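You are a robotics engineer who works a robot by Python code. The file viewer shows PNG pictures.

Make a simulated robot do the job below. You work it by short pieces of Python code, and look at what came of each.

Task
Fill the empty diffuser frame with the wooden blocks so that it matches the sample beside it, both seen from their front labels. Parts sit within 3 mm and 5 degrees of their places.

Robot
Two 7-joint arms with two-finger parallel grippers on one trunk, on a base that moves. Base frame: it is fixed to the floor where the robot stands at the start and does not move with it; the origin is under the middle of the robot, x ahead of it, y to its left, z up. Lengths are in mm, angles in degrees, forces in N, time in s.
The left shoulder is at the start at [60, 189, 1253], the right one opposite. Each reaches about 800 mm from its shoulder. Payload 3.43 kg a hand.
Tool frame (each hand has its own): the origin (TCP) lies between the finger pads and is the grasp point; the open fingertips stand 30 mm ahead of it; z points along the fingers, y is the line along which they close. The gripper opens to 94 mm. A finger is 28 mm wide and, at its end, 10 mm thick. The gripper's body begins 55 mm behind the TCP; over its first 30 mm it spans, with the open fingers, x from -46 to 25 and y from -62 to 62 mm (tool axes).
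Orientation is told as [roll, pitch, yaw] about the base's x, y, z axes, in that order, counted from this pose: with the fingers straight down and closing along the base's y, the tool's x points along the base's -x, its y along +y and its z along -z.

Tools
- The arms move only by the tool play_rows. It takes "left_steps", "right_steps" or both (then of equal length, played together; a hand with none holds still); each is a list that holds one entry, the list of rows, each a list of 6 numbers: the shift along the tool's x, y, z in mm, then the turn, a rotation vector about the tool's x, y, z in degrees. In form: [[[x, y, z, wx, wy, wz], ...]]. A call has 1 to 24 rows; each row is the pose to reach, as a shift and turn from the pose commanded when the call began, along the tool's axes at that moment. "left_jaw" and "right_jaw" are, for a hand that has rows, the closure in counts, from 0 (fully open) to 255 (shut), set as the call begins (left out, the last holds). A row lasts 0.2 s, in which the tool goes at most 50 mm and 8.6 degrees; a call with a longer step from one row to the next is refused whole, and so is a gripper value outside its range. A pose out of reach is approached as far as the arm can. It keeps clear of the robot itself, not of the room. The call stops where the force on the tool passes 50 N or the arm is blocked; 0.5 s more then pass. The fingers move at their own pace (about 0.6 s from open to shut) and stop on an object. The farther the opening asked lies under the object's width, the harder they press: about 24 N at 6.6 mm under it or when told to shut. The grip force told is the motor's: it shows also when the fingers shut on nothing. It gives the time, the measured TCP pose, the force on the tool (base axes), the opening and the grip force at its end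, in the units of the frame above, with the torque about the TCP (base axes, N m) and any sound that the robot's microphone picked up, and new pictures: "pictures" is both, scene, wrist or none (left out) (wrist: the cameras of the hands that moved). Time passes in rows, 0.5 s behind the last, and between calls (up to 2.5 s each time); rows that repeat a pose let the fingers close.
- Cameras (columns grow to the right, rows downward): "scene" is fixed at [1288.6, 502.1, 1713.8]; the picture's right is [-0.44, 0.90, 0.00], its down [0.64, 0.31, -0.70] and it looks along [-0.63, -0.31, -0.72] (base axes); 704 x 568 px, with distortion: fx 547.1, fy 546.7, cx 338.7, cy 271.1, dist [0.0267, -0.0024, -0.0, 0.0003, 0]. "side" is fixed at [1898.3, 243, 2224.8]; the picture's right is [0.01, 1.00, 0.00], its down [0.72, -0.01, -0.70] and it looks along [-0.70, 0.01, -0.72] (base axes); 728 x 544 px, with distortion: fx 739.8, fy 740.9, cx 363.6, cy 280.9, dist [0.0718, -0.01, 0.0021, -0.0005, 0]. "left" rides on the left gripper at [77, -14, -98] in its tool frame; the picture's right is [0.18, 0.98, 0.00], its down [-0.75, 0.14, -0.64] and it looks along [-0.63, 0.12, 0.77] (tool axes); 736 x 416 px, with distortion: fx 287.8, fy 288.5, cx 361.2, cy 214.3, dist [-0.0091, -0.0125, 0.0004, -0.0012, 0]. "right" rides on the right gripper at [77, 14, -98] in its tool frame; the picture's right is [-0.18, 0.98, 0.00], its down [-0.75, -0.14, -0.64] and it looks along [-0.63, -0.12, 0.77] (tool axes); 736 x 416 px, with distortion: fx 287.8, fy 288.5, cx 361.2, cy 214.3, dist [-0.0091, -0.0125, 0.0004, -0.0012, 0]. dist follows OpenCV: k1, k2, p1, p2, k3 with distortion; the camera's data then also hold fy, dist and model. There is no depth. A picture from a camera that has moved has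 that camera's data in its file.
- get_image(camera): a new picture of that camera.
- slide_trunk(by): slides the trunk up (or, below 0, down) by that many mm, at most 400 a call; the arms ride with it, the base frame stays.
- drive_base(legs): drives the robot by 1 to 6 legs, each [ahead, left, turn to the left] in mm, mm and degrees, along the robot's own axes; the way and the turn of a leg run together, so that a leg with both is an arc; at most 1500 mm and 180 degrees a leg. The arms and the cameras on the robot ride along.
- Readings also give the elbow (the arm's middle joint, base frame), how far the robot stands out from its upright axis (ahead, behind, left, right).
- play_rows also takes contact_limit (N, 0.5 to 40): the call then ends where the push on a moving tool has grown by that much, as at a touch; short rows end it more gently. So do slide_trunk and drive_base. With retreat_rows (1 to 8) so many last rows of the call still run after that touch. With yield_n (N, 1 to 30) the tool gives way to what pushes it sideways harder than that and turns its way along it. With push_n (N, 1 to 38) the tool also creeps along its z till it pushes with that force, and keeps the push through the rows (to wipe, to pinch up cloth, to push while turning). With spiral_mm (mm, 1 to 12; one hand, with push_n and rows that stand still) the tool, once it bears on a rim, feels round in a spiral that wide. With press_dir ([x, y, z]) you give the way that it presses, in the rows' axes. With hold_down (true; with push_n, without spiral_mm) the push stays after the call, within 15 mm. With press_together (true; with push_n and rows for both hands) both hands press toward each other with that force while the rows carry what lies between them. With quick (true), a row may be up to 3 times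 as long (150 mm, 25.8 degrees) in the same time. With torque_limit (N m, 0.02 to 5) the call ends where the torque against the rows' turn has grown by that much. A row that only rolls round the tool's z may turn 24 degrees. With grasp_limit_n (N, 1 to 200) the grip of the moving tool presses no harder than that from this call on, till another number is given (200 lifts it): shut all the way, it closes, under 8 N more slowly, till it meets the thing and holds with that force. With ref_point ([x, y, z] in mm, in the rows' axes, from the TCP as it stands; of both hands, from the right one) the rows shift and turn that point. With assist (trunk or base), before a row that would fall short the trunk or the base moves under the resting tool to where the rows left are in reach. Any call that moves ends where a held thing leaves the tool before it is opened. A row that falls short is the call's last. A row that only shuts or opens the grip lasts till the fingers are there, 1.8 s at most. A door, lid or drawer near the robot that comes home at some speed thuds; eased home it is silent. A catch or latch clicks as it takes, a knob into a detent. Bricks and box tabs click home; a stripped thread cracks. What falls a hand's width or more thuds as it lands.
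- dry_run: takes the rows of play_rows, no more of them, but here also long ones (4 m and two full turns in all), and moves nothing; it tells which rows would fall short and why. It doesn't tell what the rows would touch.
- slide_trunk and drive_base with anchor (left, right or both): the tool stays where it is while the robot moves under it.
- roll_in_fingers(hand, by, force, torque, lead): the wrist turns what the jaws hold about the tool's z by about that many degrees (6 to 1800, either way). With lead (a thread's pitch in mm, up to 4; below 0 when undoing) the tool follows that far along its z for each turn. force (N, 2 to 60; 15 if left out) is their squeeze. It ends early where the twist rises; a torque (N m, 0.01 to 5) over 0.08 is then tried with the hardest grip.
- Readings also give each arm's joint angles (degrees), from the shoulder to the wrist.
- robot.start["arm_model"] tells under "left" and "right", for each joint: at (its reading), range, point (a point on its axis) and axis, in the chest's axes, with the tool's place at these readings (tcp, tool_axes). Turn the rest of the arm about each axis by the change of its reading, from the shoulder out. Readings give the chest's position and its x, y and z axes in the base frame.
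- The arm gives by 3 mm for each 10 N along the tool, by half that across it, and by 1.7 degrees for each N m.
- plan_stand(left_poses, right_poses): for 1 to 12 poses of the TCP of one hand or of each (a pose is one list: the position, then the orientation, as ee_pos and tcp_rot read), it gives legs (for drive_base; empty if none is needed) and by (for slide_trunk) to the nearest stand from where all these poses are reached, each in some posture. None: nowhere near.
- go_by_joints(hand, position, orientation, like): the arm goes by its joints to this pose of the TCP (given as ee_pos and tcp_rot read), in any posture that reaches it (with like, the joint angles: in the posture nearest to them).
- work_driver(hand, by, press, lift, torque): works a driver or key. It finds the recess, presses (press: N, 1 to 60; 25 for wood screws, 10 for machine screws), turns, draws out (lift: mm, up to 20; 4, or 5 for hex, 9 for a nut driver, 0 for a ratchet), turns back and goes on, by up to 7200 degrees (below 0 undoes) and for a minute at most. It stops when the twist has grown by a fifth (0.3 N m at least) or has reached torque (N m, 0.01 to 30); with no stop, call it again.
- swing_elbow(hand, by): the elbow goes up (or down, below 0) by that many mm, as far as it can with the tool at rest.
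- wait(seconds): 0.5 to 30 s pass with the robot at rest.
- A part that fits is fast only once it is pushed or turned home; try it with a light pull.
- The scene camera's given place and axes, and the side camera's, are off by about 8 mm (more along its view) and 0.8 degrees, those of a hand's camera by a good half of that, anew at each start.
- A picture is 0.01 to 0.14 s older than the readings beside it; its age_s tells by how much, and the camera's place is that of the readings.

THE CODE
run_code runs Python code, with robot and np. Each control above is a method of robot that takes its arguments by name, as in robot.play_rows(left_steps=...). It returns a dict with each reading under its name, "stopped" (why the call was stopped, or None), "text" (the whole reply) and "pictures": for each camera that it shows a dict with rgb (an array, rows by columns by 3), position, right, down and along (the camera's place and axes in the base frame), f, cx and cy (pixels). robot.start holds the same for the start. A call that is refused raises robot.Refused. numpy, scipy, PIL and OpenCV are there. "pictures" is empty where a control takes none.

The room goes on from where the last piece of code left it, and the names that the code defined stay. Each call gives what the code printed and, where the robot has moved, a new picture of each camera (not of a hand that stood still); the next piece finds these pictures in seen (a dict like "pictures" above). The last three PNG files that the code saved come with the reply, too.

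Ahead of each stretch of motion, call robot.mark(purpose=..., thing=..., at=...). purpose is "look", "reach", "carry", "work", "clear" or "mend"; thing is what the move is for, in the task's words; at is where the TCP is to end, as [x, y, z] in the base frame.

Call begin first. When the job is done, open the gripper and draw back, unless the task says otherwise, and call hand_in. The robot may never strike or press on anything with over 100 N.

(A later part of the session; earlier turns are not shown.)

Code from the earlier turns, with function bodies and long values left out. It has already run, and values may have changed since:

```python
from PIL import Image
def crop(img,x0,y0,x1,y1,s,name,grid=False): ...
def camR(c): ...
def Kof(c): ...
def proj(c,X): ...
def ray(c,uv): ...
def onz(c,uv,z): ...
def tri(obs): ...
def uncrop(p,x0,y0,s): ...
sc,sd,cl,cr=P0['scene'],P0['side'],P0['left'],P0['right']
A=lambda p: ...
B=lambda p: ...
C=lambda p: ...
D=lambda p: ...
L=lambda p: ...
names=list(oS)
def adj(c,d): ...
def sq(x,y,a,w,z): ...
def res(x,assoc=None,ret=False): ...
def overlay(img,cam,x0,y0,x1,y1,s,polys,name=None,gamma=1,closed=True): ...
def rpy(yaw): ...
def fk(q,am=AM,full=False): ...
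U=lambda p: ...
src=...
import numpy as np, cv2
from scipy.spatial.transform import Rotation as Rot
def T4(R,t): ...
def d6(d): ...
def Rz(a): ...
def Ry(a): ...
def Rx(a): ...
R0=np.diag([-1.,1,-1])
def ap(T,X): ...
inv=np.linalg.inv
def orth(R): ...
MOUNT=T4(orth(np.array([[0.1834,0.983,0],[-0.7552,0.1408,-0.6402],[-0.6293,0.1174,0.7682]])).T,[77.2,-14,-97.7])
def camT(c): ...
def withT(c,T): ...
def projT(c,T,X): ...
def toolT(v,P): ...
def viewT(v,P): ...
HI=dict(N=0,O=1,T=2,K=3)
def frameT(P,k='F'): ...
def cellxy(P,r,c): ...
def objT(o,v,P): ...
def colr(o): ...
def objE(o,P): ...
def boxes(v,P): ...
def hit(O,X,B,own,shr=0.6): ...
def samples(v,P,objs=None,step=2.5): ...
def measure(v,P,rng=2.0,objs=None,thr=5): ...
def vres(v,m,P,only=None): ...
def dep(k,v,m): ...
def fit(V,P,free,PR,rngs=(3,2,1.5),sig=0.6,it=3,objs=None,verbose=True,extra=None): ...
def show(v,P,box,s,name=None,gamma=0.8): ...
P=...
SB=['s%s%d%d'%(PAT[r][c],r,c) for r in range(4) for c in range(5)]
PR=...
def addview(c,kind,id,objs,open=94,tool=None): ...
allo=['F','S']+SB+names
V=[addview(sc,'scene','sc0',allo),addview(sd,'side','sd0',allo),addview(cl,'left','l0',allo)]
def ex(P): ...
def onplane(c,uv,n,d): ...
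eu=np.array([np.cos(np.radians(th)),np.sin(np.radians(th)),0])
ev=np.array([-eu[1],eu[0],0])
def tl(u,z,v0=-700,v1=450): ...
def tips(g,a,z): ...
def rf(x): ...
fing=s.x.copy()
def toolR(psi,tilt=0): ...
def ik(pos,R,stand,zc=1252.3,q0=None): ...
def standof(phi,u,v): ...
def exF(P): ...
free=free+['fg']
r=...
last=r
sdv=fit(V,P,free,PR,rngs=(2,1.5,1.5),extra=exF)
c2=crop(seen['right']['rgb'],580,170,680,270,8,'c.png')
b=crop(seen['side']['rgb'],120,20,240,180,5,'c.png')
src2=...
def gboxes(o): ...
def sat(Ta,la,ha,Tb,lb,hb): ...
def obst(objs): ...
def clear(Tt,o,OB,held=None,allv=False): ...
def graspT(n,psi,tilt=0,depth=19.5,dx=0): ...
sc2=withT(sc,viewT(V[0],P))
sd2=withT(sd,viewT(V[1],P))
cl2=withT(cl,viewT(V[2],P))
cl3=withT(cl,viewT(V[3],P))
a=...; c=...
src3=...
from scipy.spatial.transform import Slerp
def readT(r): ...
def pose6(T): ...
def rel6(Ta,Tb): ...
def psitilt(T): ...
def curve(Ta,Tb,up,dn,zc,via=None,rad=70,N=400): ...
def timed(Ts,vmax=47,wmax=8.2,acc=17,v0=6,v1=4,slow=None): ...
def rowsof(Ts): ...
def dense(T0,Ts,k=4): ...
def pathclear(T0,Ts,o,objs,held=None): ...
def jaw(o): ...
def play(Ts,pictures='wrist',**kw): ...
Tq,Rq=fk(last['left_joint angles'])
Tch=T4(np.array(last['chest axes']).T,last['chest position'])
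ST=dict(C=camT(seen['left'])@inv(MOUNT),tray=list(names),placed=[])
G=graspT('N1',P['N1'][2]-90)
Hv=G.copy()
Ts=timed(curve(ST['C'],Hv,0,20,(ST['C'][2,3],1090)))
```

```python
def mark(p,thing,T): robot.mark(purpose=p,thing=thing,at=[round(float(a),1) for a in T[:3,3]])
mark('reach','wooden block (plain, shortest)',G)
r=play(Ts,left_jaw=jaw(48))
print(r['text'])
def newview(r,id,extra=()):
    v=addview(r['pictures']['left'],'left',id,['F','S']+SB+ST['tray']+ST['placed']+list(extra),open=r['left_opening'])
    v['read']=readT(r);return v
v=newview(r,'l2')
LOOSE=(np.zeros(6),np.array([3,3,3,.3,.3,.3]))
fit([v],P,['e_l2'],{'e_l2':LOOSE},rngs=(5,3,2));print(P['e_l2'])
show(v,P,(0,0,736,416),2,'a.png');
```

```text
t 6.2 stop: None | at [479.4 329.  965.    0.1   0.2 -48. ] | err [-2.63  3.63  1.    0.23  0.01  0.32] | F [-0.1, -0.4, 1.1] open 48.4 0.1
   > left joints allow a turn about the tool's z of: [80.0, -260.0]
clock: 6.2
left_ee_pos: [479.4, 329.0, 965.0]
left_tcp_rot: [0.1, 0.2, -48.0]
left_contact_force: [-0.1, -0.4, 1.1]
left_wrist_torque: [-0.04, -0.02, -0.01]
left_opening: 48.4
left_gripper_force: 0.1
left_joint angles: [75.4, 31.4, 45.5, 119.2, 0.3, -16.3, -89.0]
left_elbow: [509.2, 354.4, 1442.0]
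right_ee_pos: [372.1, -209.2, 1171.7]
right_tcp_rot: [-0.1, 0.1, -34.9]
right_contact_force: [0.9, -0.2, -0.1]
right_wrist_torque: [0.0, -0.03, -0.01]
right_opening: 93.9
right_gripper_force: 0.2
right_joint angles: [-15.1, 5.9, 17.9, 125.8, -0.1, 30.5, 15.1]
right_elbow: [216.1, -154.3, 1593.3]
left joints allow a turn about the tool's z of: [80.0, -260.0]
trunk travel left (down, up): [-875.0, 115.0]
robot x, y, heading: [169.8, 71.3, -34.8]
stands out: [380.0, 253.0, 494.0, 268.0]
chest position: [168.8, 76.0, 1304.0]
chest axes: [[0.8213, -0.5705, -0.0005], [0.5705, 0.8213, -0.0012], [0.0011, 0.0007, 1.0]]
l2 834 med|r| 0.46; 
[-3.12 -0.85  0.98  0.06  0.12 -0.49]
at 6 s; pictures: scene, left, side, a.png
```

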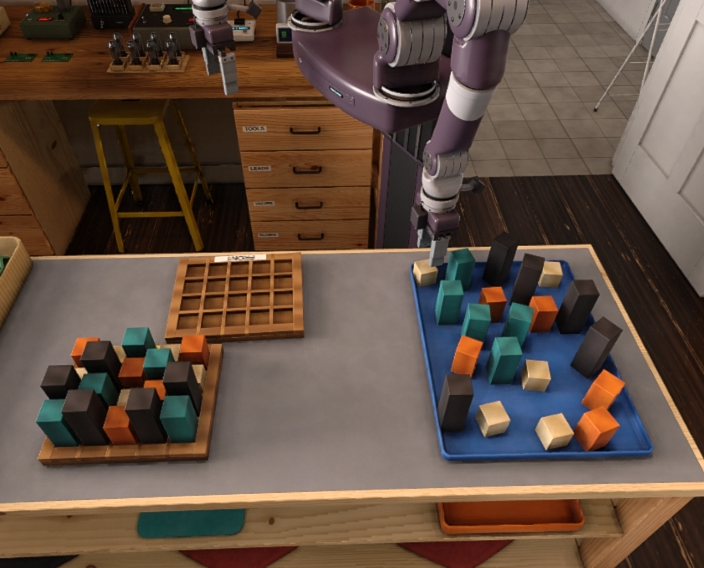

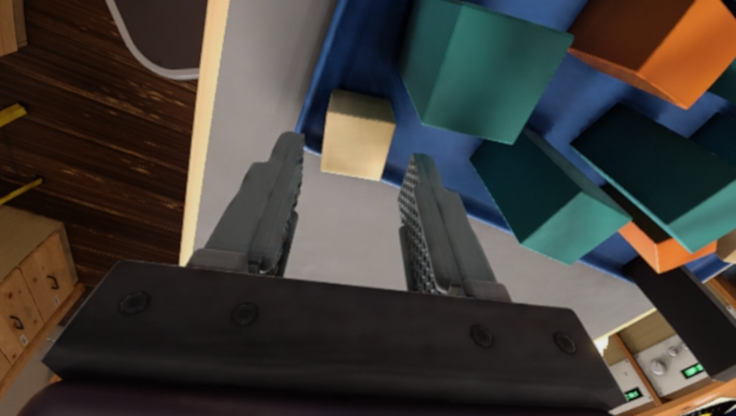

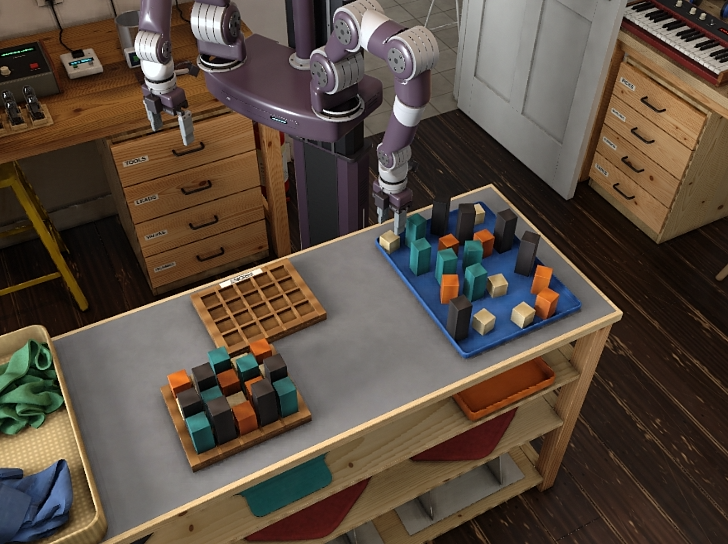

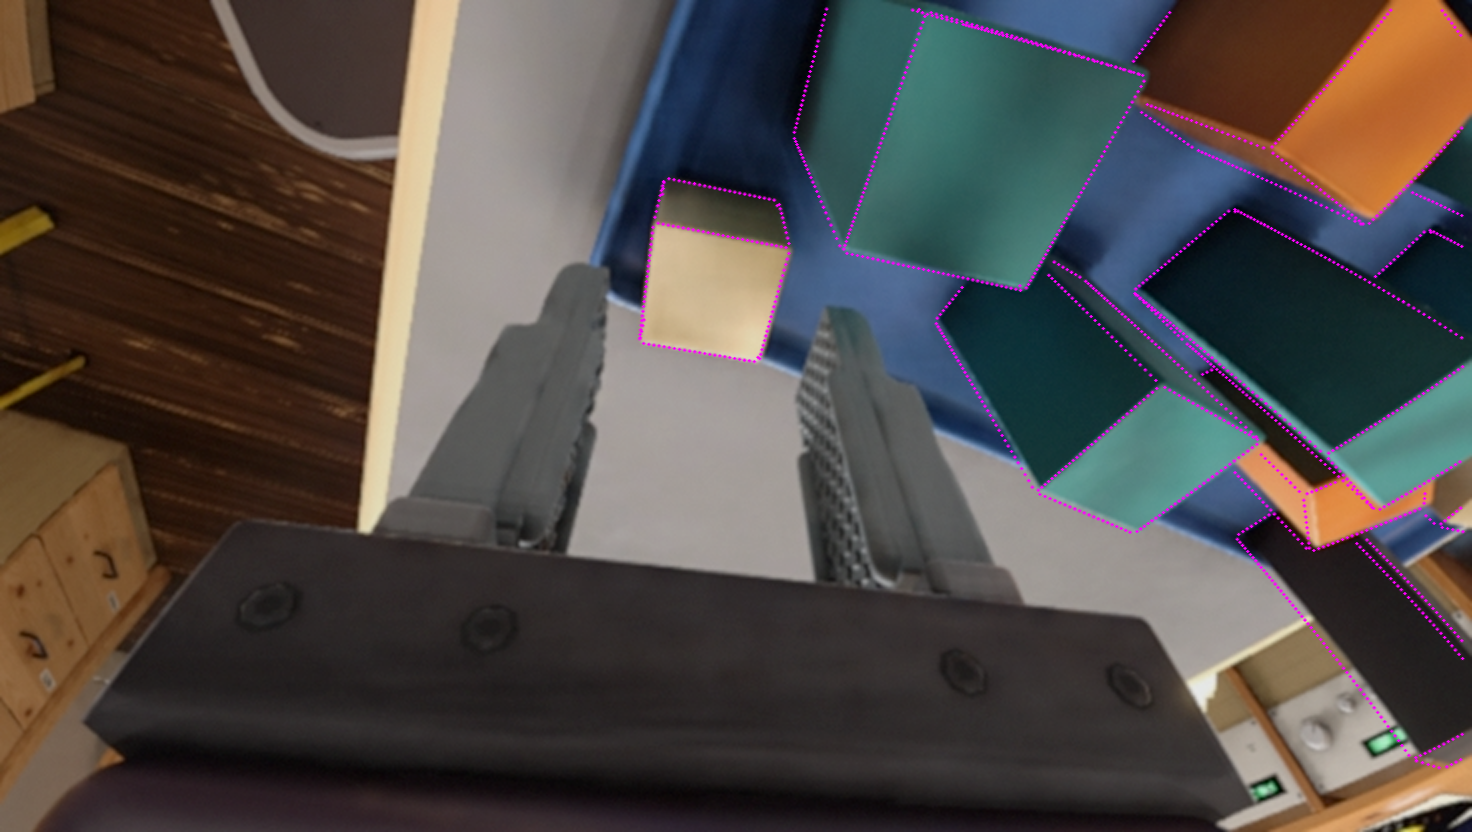

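```python
print(pose6(camT(r['pictures']['left'])@inv(MOUNT)),pose6(camT(seen['left'])@inv(MOUNT)),r['pictures']['left']['age_s'])
def fkT(r):
    Tq,Rq=fk(r['left_joint angles']);return T4(orth(np.array(r['chest axes']).T),r['chest position'])@T4(Rq,Tq)
print('fk',pose6(fkT(r)))
r2=dict(r);r2['pictures']=seen
v2=newview(r2,'l2b');P['e_l2b']=P['e_l2'].copy()
fit([v2],P,['e_l2b'],{'e_l2b':LOOSE},rngs=(3,2));print(P['e_l2b'])
V.append(v2);free.append('e_l2b')
EP=(np.zeros(6),np.array([1.2,1.2,1.2,.2,.2,.2]))
for k in free:
    if k.startswith('e_'): PR[k]=EP
sdv=fit(V,P,free,PR,rngs=(3,2,1.5,1.5),extra=exF)
for k in free:
    if k not in names or k in('N1','N4','O5'): print(k,P[k],sdv[k])
print(pose6(toolT(v2,P)))
cl4=withT(cl,viewT(v2,P))
for z in(240,260): print(onz(cl4,[(197,78),(165,78),(140,60),(108,0)],z)@np.c_[eu,ev])
show(v2,P,(0,0,736,416),2,'a.png');
```

```text
[478.49 329.73 965.05   0.23   0.01 -47.94] [478.49 329.73 965.05   0.23   0.01 -47.94] 0.045
fk [479.09 329.7  967.52   0.19   0.05 -48.09]
l2b 960 med|r| 0.41; 
[-2.91 -1.    0.94  0.11 -0.08 -0.15]
sc0 2554 med|r| 0.16; sd0 1945 med|r| 0.14; l0 860 med|r| 0.21; l1 1061 med|r| 0.18; l2b 1226 med|r| 0.23; 
c_scene [ 7.52 -3.11 -2.92 -0.02  0.39  0.48] [1.93 1.64 2.94 0.03 0.08 0.09]
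c_side [-0.67 -1.35  2.76 -0.63  0.19 -0.1 ] [2.93 2.06 5.15 0.04 0.08 0.09]
c_left [ 3.17  1.81  3.23  0.21 -0.05  0.29] [0.36 0.68 1.52 0.11 0.12 0.09]
e_l0 [ 0.38  1.01 -0.08 -0.03 -0.01 -0.03] [0.92 0.87 0.72 0.11 0.12 0.1 ]
w [37.38] [0.11]
H [ 39.8   64.66  89.39 114.46] [0.18 0.21 0.28 0.35]
zt [868.86] [1.84]
zf [889.8] [1.82]
dep [10.08] [0.19]
fd [46.06 38.76 38.61 39.25] [0.13 0.13 0.13 0.14]
F [697.52  -0.22  29.47] [1.34 1.31 0.12]
S [976.24 -22.91  27.06] [1.91 1.59 0.12]
N1 [480.76 326.95  41.52] [0.95 0.75 0.22]
N4 [756.46 539.84  39.75] [1.36 1.03 0.4 ]
O5 [710.99 693.51  46.62] [1.44 1.28 0.53]
fg [49.89 14.29 30.18] [0.51 0.17 0.95]
e_l1 [ 0.59  0.56 -0.53 -0.01  0.09 -0.02] [0.87 0.8  0.74 0.11 0.12 0.1 ]
e_l2b [-2.04 -0.77  0.73  0.08  0.05  0.08] [0.72 0.73 0.8  0.11 0.11 0.1 ]
[479.29 327.7  964.31   0.15   0.06 -48.02]
[[ 240.91 -229.07]
 [ 162.16 -264.16]
 [ 100.08 -243.12]
 [  27.28 -131.66]]
[[ 248.38 -220.08]
 [ 171.55 -254.32]
 [ 110.98 -233.79]
 [  39.96 -125.05]]
at 6 s; pictures: a.png
```

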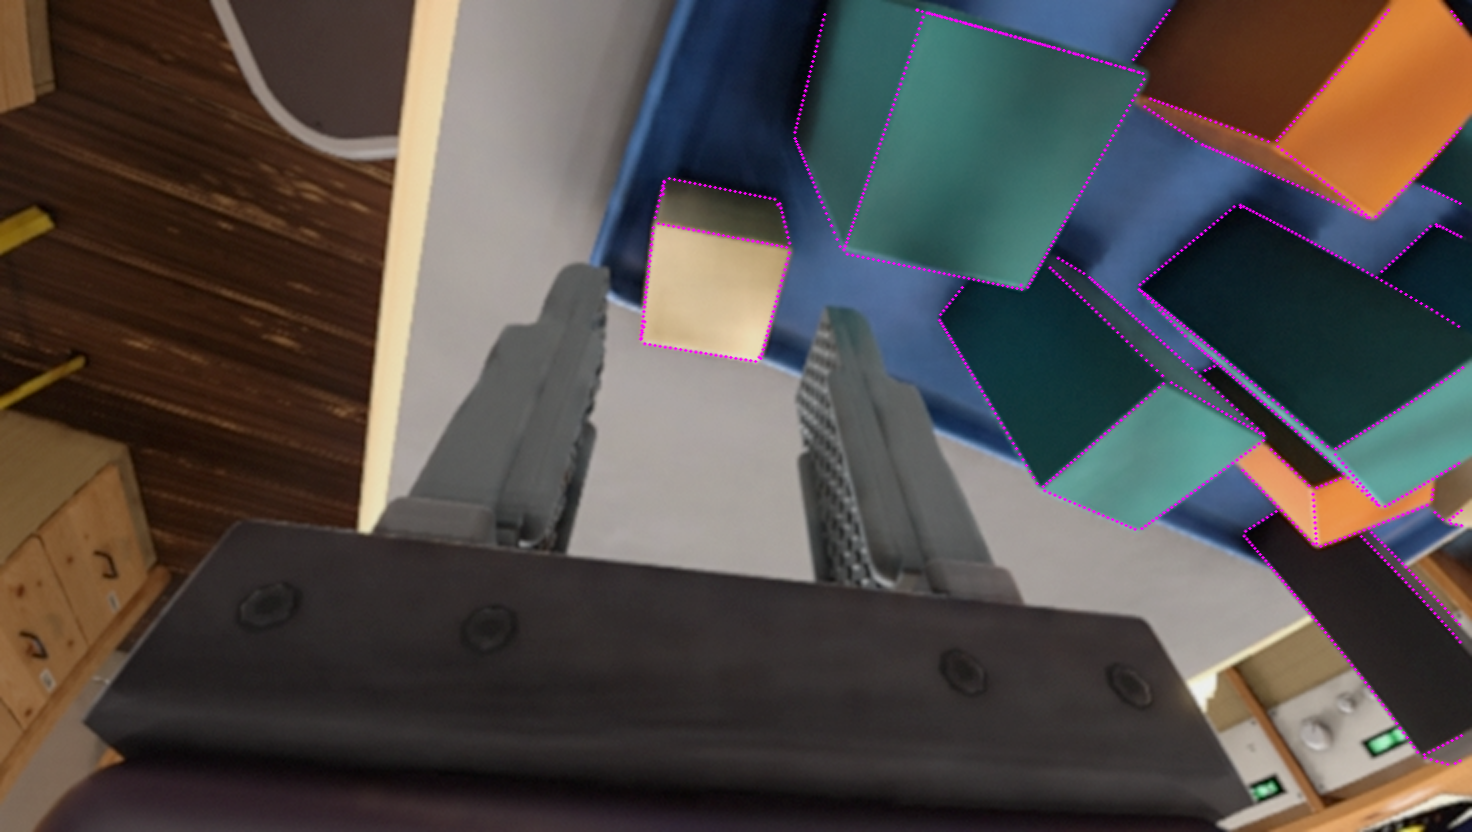

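```python
ST['C']=toolT(v2,P)
G=graspT('N1',P['N1'][2]-90,depth=19.5)
def line(Ta,Tb,N=100):
    d=rel6(Ta,Tb);return [Ta@d6(d*t) for t in np.linspace(0,1,N)]
Ts=timed(line(ST['C'],G),acc=12);print(len(Ts))
r=play(Ts)
va=newview(r,'l3');fit([va],P,['e_l3'],{'e_l3':LOOSE},rngs=(5,3,2));print(P['e_l3'],pose6(toolT(va,P)),pose6(G))
if r['stopped'] is None:
    r=play([ST['C']],left_jaw=255)
    vb=newview(r,'l4');fit([vb],P,['e_l4'],{'e_l4':LOOSE},rngs=(5,3,2));print(P['e_l4'],pose6(toolT(vb,P)))
    show(vb,P,(200,0,560,300),4,'a.png')
```

```text
4
t 8.1 stop: None | at [480.  326.4 921.8   0.1   0.1 -48.5] | err [-0.73 -0.75  2.79  0.17  0.07  0.03] | F [-0.8, 0.1, -0.4] open 48.4 0.0
   > left joints allow a turn about the tool's z of: [80.0, -260.0]
l3 806 med|r| 0.27; 
[-0.5  -1.32  1.06  0.17  0.1   0.09] [479.37 324.96 920.88   0.     0.17 -48.54] [480.76 326.95 919.16   0.     0.   -48.48]
t 9.1 stop: None | at [480.1 326.8 921.9  -0.1   0.1 -48.5] | err [-0.61 -0.16  3.18 -0.02 -0.03 -0.03] | F [0.5, -0.3, -0.5] open 36.9 24.4
   > left joints allow a turn about the tool's z of: [80.0, -260.0]
l4 632 med|r| 0.28; 
[-0.61 -1.37  1.22  0.19  0.25  0.05] [479.52 325.42 921.12  -0.2    0.22 -48.55]
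at 9 s; pictures: scene, left, side, a.png
```

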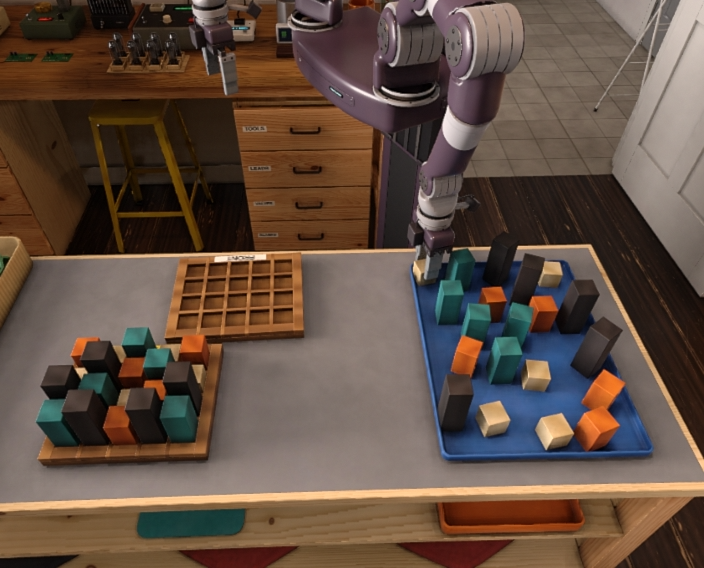

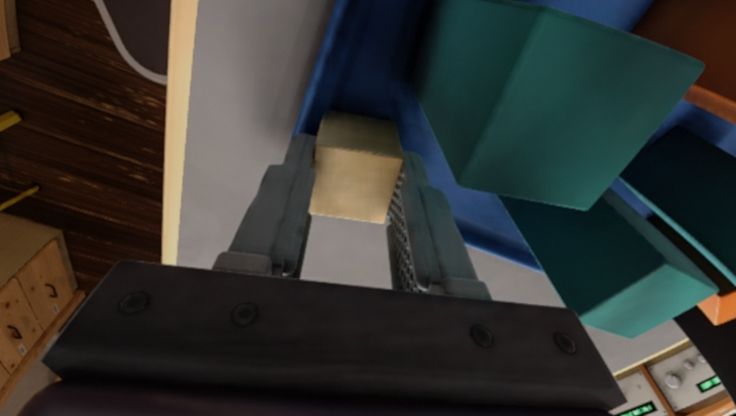

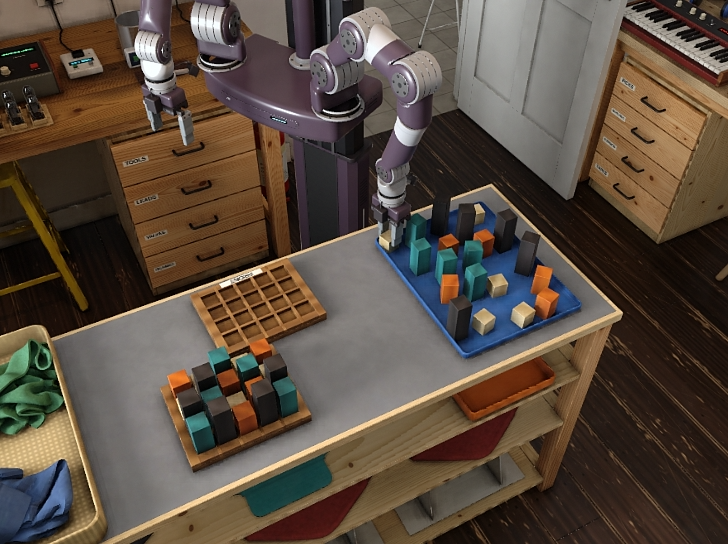

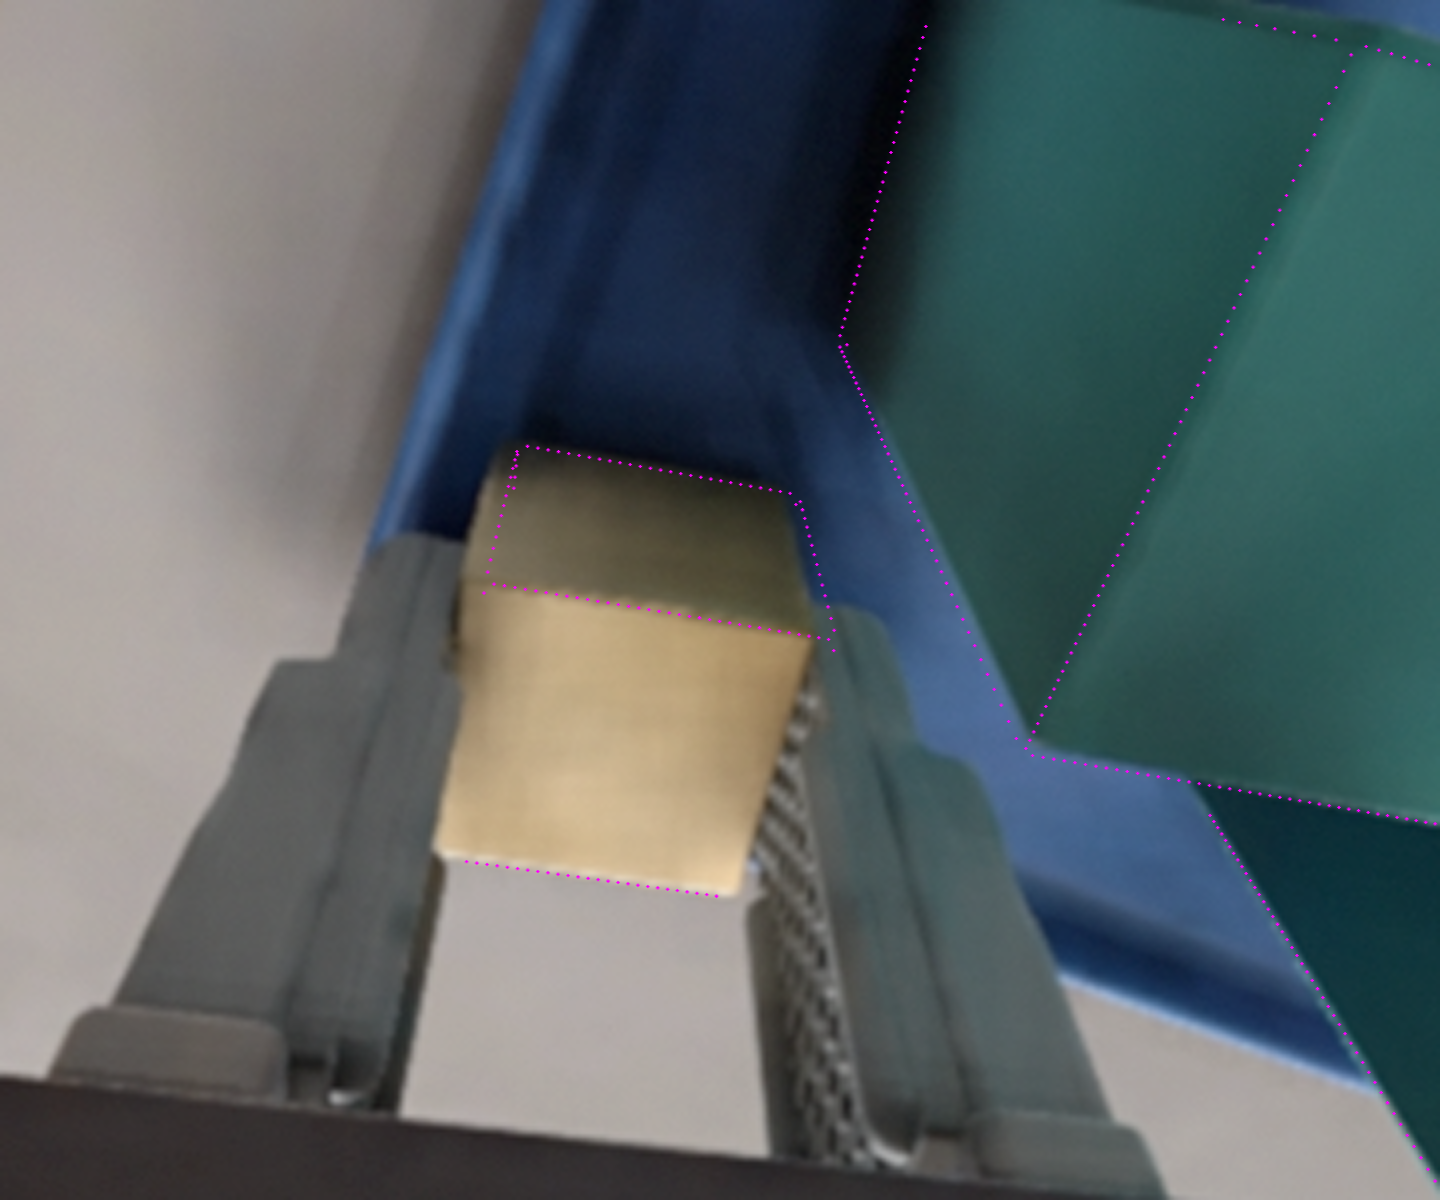

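```python
src=src.replace("y=sorted([s*(g-1),s*(g+17)]);B.append(('g',T,np.array([-16,y[0],-60]),np.array([16,y[1],32])))",
 "y=sorted([s*(g+2.2),s*(g+13)]);B.append(('g',T,np.array([-15,y[0],0]),np.array([15,y[1],31])))\n            y=sorted([s*(g+0.3),s*(g+19)]);B.append(('g',T,np.array([-16,y[0],-60]),np.array([16,y[1],9])))")
exec(src)
def heldT(n): return P['_h'+n+'h']@d6(P[n+'h'])
def takehold(n,v):
    """block n leaves the tray list and becomes held; fit its pose in the hand"""
    Tt=toolT(v,P);ps,_=psitilt(Tt);Tb=objT(n,v,P)
    Tb[:3,:3]=Rz(ps);Hh=inv(Tt)@Tb;Hh[1,3]=0
    P['_h'+n+'h']=Hh;P[n+'h']=np.zeros(6)
    if n in ST['tray']: ST['tray'].remove(n)
    v['objs']=[o for o in v['objs'] if o!=n]+[n+'h']
    sd_=fit([v],P,[n+'h'],{n+'h':(np.zeros(6),np.array([1.5,1,0.5,.3,.3,.5]))},rngs=(4,2.5,1.5),objs=[n+'h'])
    print('held',n,P[n+'h'],sd_[n+'h'],'bottom in tool',heldT(n)[:3,3])
takehold('N1',vb)
show(vb,P,(200,0,560,300),4,'a.png')
def cellT(r,c,psi,h):
    T=frameT(P);k=np.round((psi-P['F'][2])/90)
    return T4(Rz(P['F'][2]+90*k),ap(T,[*cellxy(P,r,c),h]))
def plan(Ta,Tb,up,dn,o,objs,held=None,need=12,via=None,zr=(0,200),rad=70,verbose=True,**kw):
    """lowest cruise heights that keep `need` mm of room between the straight ends"""
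    OB=obst(objs);best=None
    c0=min(clear(Ta,o,OB,held)[0],need);c1=min(clear(Tb,o,OB,held)[0],need)
    cands=[(u,d) for u in np.arange(up,up+150,15) for d in np.arange(dn,dn+135,15)]
    cands.sort(key=lambda x:x[0]+x[1])
    for u,d in cands:
        Cv=curve(Ta,Tb,u,d,(Ta[2,3]+u+35,Tb[2,3]+d+35),via,rad,N=120);ok=True
        for T in Cv[::2]:
            da=np.linalg.norm(T[:2,3]-Ta[:2,3]);db=np.linalg.norm(T[:2,3]-Tb[:2,3])
            if da<0.3 or db<0.3: continue
            lim=min(need,max(c0,0)*0.8+da*1.0,max(c1,0)*0.8+db*1.0)
            if clear(T,o,OB,held)[0]<lim: ok=False;break
        if ok:
            Ts=timed(curve(Ta,Tb,u,d,(Ta[2,3]+u+35,Tb[2,3]+d+35),via,rad),**kw)
            if verbose: print('plan up',u,'down',d,'rows',len(Ts),'ends',round(c0,1),round(c1,1))
            return Ts
    raise RuntimeError('no path')
ST['C']=toolT(vb,P)
Tp=cellT(1,0,-60,9)@inv(heldT('N1'))
ps,ti=psitilt(Tp);Tp[:3,:3]=toolR(ps,0)
Ts=plan(ST['C'],Tp,25,10,37,ST['tray']+['F']+SB,('N',heldT('N1')))
print(robot.dry_run(left_steps=[rowsof(Ts)])['text'])
for T in Ts: print(pose6(T))
```

```text
l4 119 med|r| 0.20; 
held N1 [-0.66 -0.44  0.24  0.01  0.81  0.12] [0.13 0.15 0.19 0.23 0.12 0.24] bottom in tool [ 0.78 -0.44 52.02]
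plan up 25 down 10 rows 15 ends 12 8.7
every row is in reach
[479.52 325.42 934.9   -0.2    0.22 -48.55]
[482.32 320.63 963.21  -0.2    0.22 -48.79]
[501.72 287.47 980.95  -0.19   0.2  -49.51]
[524.51 248.51 983.83  -0.17   0.19 -50.47]
[547.35 209.46 985.21  -0.15   0.17 -51.59]
[570.19 170.41 986.58  -0.13   0.14 -52.83]
[593.03 131.36 987.96  -0.11   0.12 -54.13]
[615.87  92.31 989.33  -0.09   0.09 -55.45]
[638.71  53.25 990.71  -0.07   0.07 -56.74]
[661.55  14.2  992.09  -0.05   0.05 -57.95]
[684.39 -24.85 993.46  -0.03   0.03 -59.03]
[705.65 -61.21 991.79  -0.01   0.01 -59.88]
[719.97 -85.68 979.14  -0.     0.   -60.39]
[723.46 -91.65 960.37   0.     0.   -60.65]
[723.46 -91.65 950.82   0.     0.   -60.65]
at 9 s; pictures: scene, side, a.png
```

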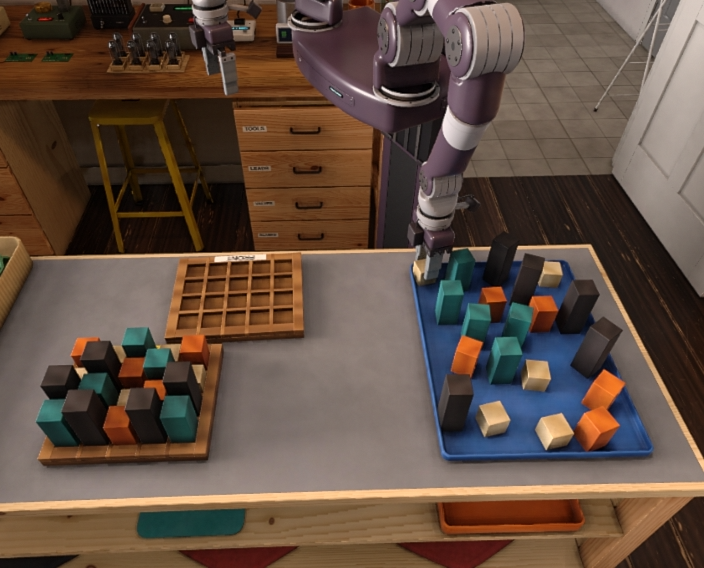

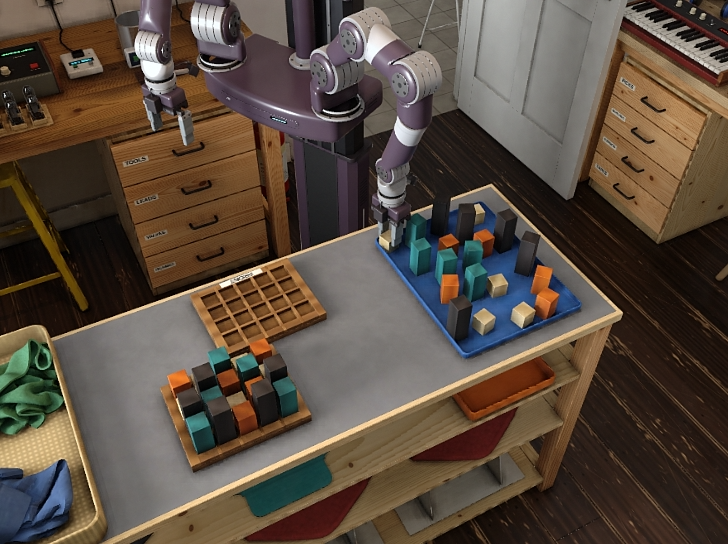

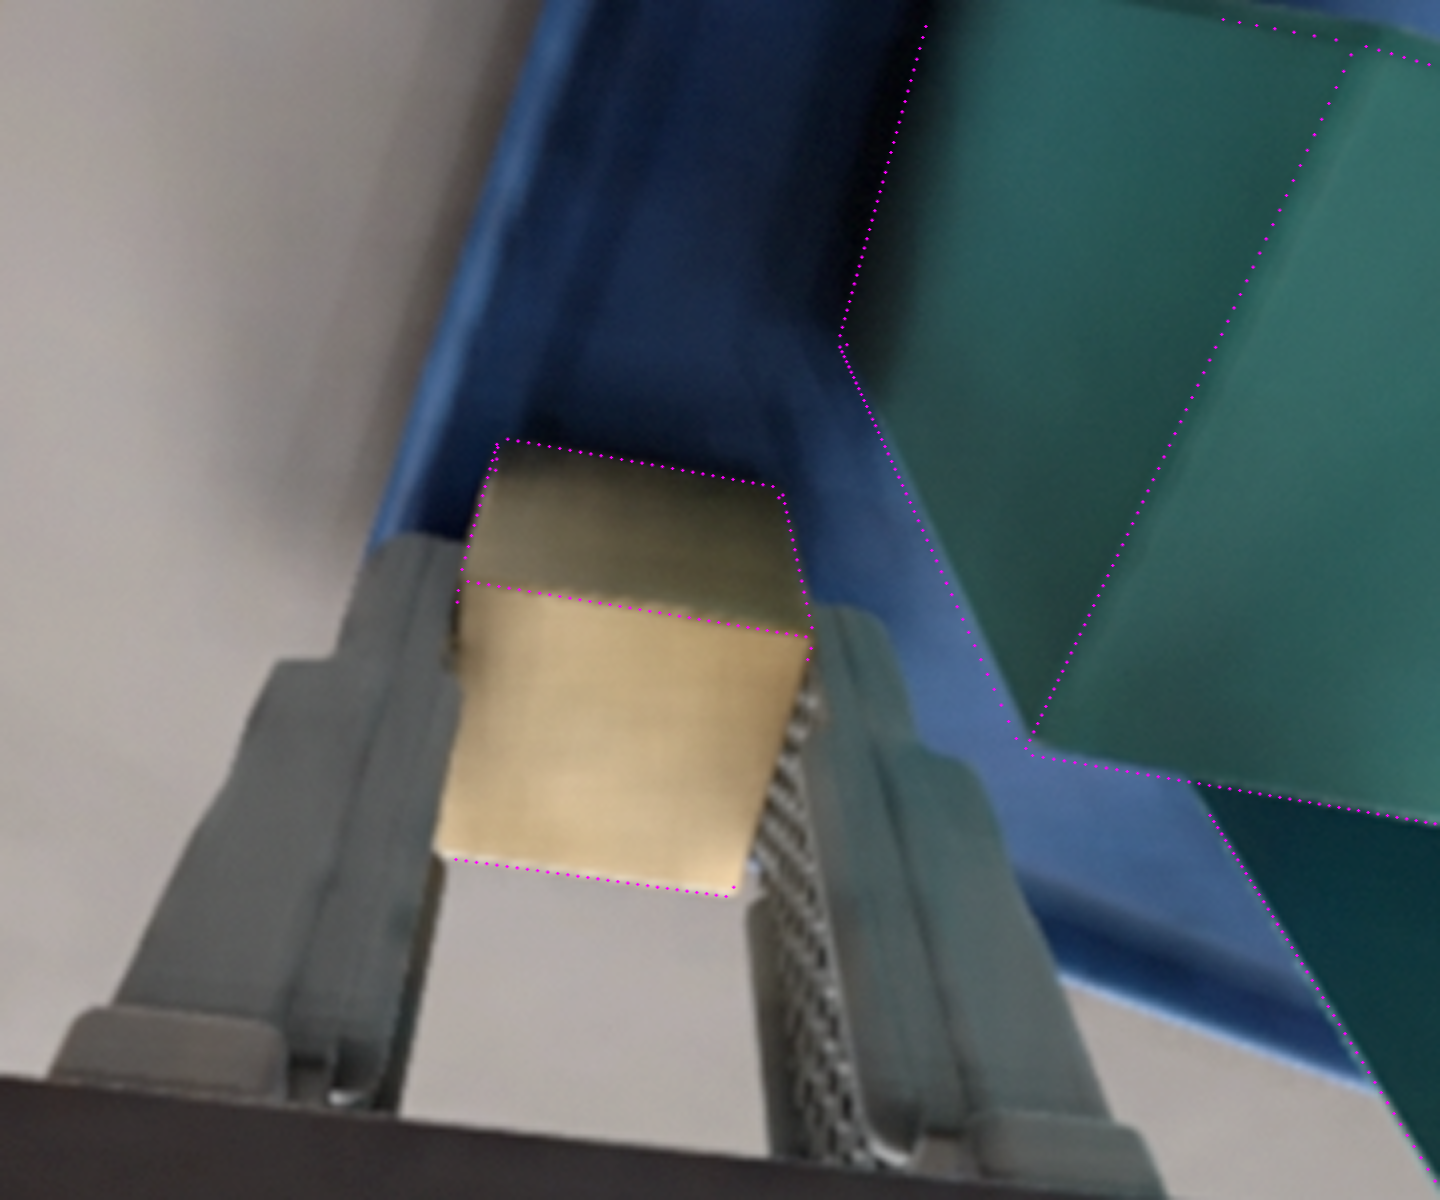

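```python
def from6(p): return T4(Rot.from_euler('xyz',p[3:],degrees=True).as_matrix()@R0,p[:3])
ST['C']=from6([479.7,325.8,921.2,0,0,-48.5])
Tp=cellT(1,0,-60,9)@T4(R0,[0.4,0,52.0]);print(pose6(Tp))
Ts=plan(ST['C'],Tp,25,10,37,ST['tray']+['F']+SB,('N',heldT('N1')))
mark('carry','wooden block (plain) to the empty frame',Tp@d6([0,0,19,0,0,0]))
r=play(Ts)
v=newview(r,'l5',['N1h'])
fit([v],P,['e_l5'],{'e_l5':LOOSE},rngs=(6,4,3,2),objs=['F','S']+SB);print(P['e_l5'],pose6(toolT(v,P)))
P['N1h'][:]=0
sd_=fit([v],P,['N1h'],{'N1h':(np.zeros(6),np.array([1.5,1,0.5,.3,.5,.5]))},rngs=(3,2,1.5),objs=['N1h']);print(P['N1h'],sd_)
show(v,P,(130,0,610,300),3,'a.png');
```

```text
[722.98 -92.1  950.8    0.     0.   -60.53]
plan up 25 down 10 rows 15 ends 12 8.7
t 13.1 stop: None | at [722.7 -92.6 951.4   0.2   0.1 -60.7] | err [ 0.21 -0.6  -0.25 -0.    0.04 -0.03] | F [0.5, 0.1, 0.7] open 36.9 24.3
   > left joints allow a turn about the tool's z of: [140.0, -190.0]
l5 1462 med|r| 0.49; 
[-1.72 -1.87  0.58 -0.14  0.19 -0.1 ] [722.42 -95.11 949.96   0.13   0.23 -60.46]
l5 124 med|r| 0.14; 
[-0.77 -0.39  0.13 -0.03  1.36 -0.  ] {'N1h': array([0.1 , 0.12, 0.18, 0.21, 0.11, 0.21])}
at 13 s; pictures: scene, left, side, a.png
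```

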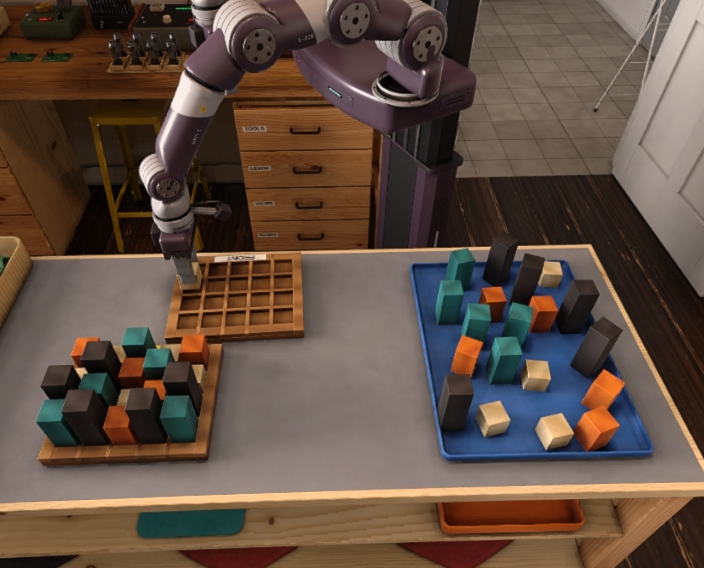

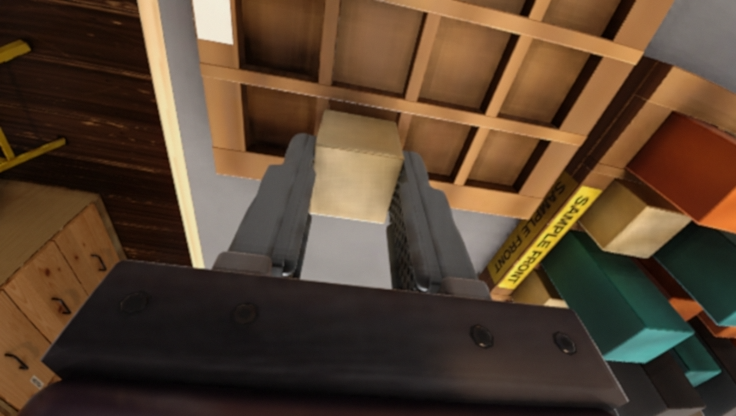

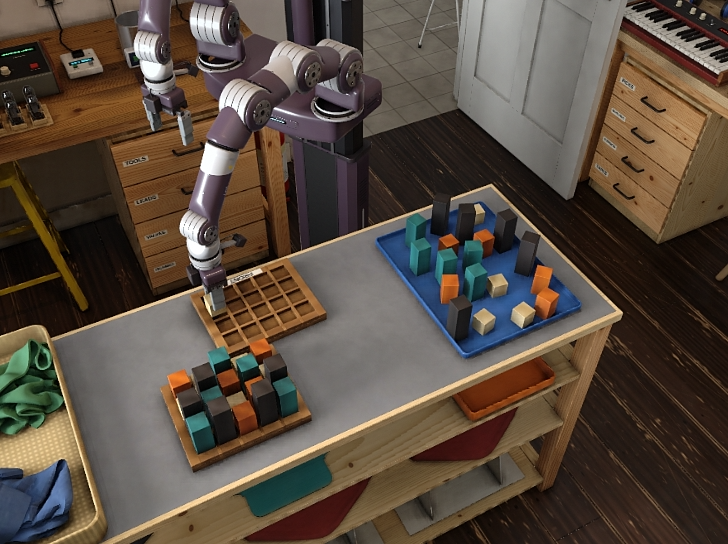

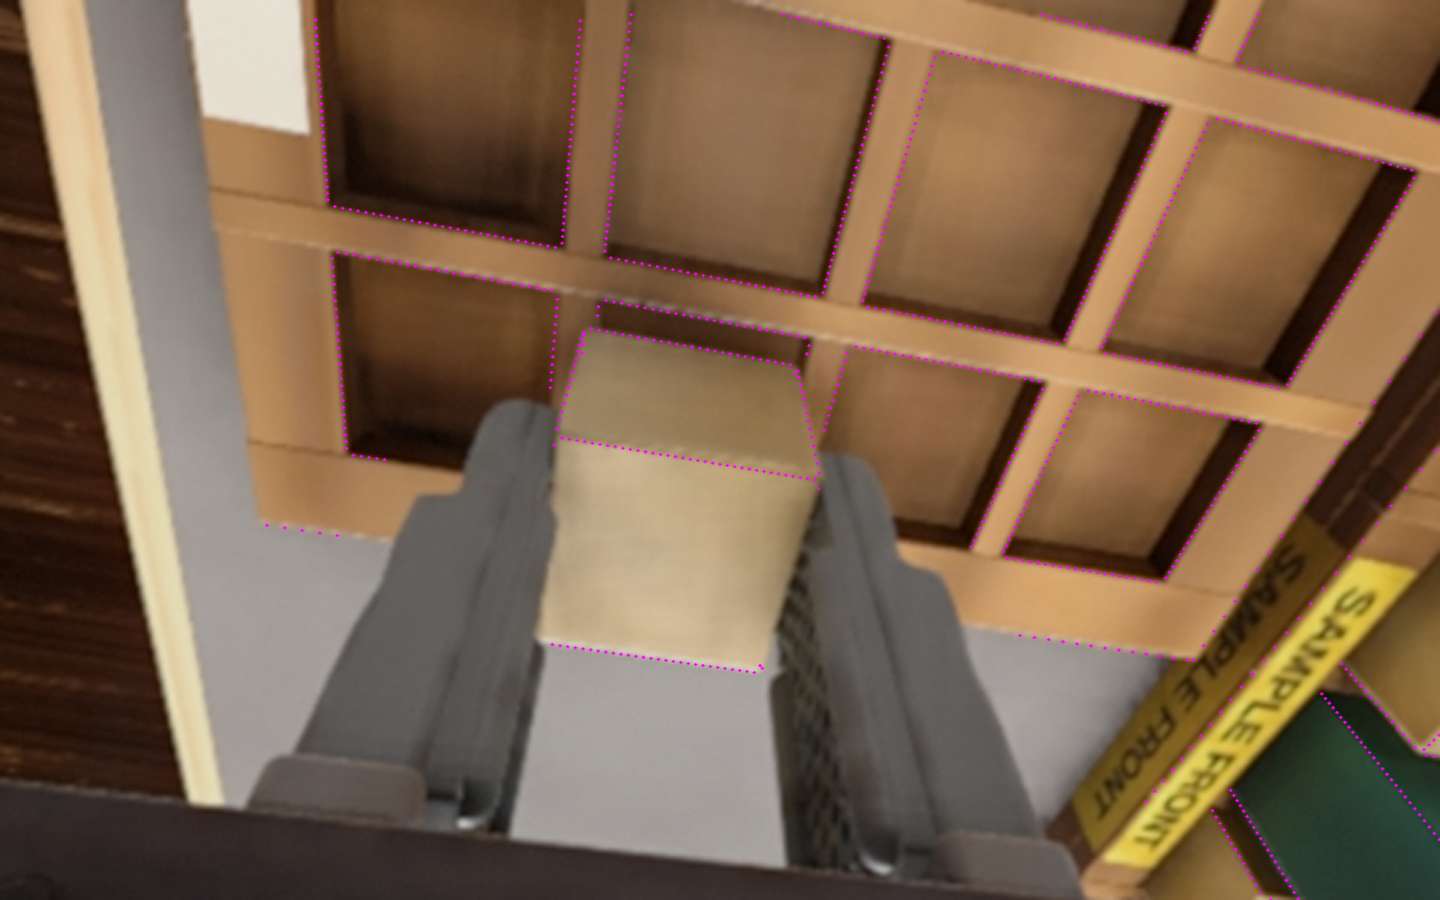

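```python
v5=v
V+= [va,v5];free+=['e_l3','e_l5','N1h']
for k in('e_l3','e_l5'): PR[k]=EP
PR['N1h']=(np.zeros(6),np.array([1.5,.5,1,.3,.4,.5]))
V[0]['sg']=V[1]['sg']=1.0
sdv=fit(V,P,free,PR,rngs=(2.5,2,1.5,1.5),extra=exF)
for k in free:
    if k not in names or k in('N1','N4','O5'): print(k,P[k],sdv[k])
def offs(v,n,r_,c_):
    Tb=objT(n+'h',v,P);ps,_=psitilt(toolT(v,P));Tc=cellT(r_,c_,ps,0);return rel6(Tc,Tb),Tc
print(offs(v5,'N1',1,0)[0])
show(v5,P,(260,60,460,240),7,'a.png');
m=measure(v5,P,1.5,['F']);rr=vres(v5,m,P)
for k in range(4):
    i=(m['e']>=4)&(m['e']%4==k);print(k,i.sum(),np.median(rr[i]),np.std(rr[i]))
```

```text
sc0 2564 med|r| 0.18; sd0 1955 med|r| 0.15; l0 888 med|r| 0.24; l1 1089 med|r| 0.21; l2b 1218 med|r| 0.24; l3 782 med|r| 0.22; l5 1586 med|r| 0.22; 
c_scene [ 7.69 -2.53 -1.81 -0.02  0.4   0.46] [1.54 1.   2.12 0.03 0.07 0.07]
c_side [-0.1  -0.76  5.45 -0.62  0.19 -0.11] [2.36 1.43 3.55 0.03 0.07 0.07]
c_left [ 3.23  1.88  3.59  0.2  -0.08  0.27] [0.28 0.52 0.87 0.09 0.1  0.08]
e_l0 [-0.16  1.11 -0.37 -0.04  0.04 -0.11] [0.77 0.77 0.61 0.09 0.1  0.08]
w [37.42] [0.07]
H [ 39.82  64.7   89.58 114.57] [0.12 0.15 0.19 0.24]
zt [868.86] [1.03]
zf [890.22] [1.03]
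dep [10.6] [0.11]
fd [45.93 39.13 38.64 39.16] [0.09 0.08 0.09 0.1 ]
F [698.12   1.07  29.52] [0.84 0.83 0.09]
S [976.25 -21.65  27.1 ] [1.18 1.07 0.09]
N1 [481.15 327.07  41.4 ] [0.71 0.62 0.15]
N4 [756.61 540.12  39.85] [0.98 0.86 0.39]
O5 [711.04 693.56  46.65] [1.11 1.05 0.53]
fg [49.7  14.24 29.92] [0.37 0.14 0.84]
e_l1 [ 0.84  1.36 -0.31 -0.04  0.08 -0.05] [0.61 0.62 0.61 0.09 0.09 0.08]
e_l2b [-1.76 -0.32  0.1   0.12  0.08  0.08] [0.58 0.57 0.56 0.08 0.09 0.08]
e_l3 [-0.21 -1.03  0.65  0.08  0.07  0.07] [0.58 0.57 0.58 0.08 0.09 0.08]
e_l5 [-0.38 -0.55 -0.02 -0.02  0.17 -0.02] [0.9  0.81 0.59 0.09 0.09 0.08]
N1h [-0.4  -0.31 -0.18 -0.03  1.3   0.04] [0.54 0.17 0.81 0.21 0.14 0.23]
[ 1.75 -2.26  7.91  0.19  1.29 -0.02]
0 186 0.05168512649834323 0.2187343253447397
1 219 -0.11841022968288827 0.323442685486441
2 182 0.07998510077600492 0.2333805143624991
3 199 -0.11736068129538581 0.2749772684459548
at 13 s; pictures: a.png
```

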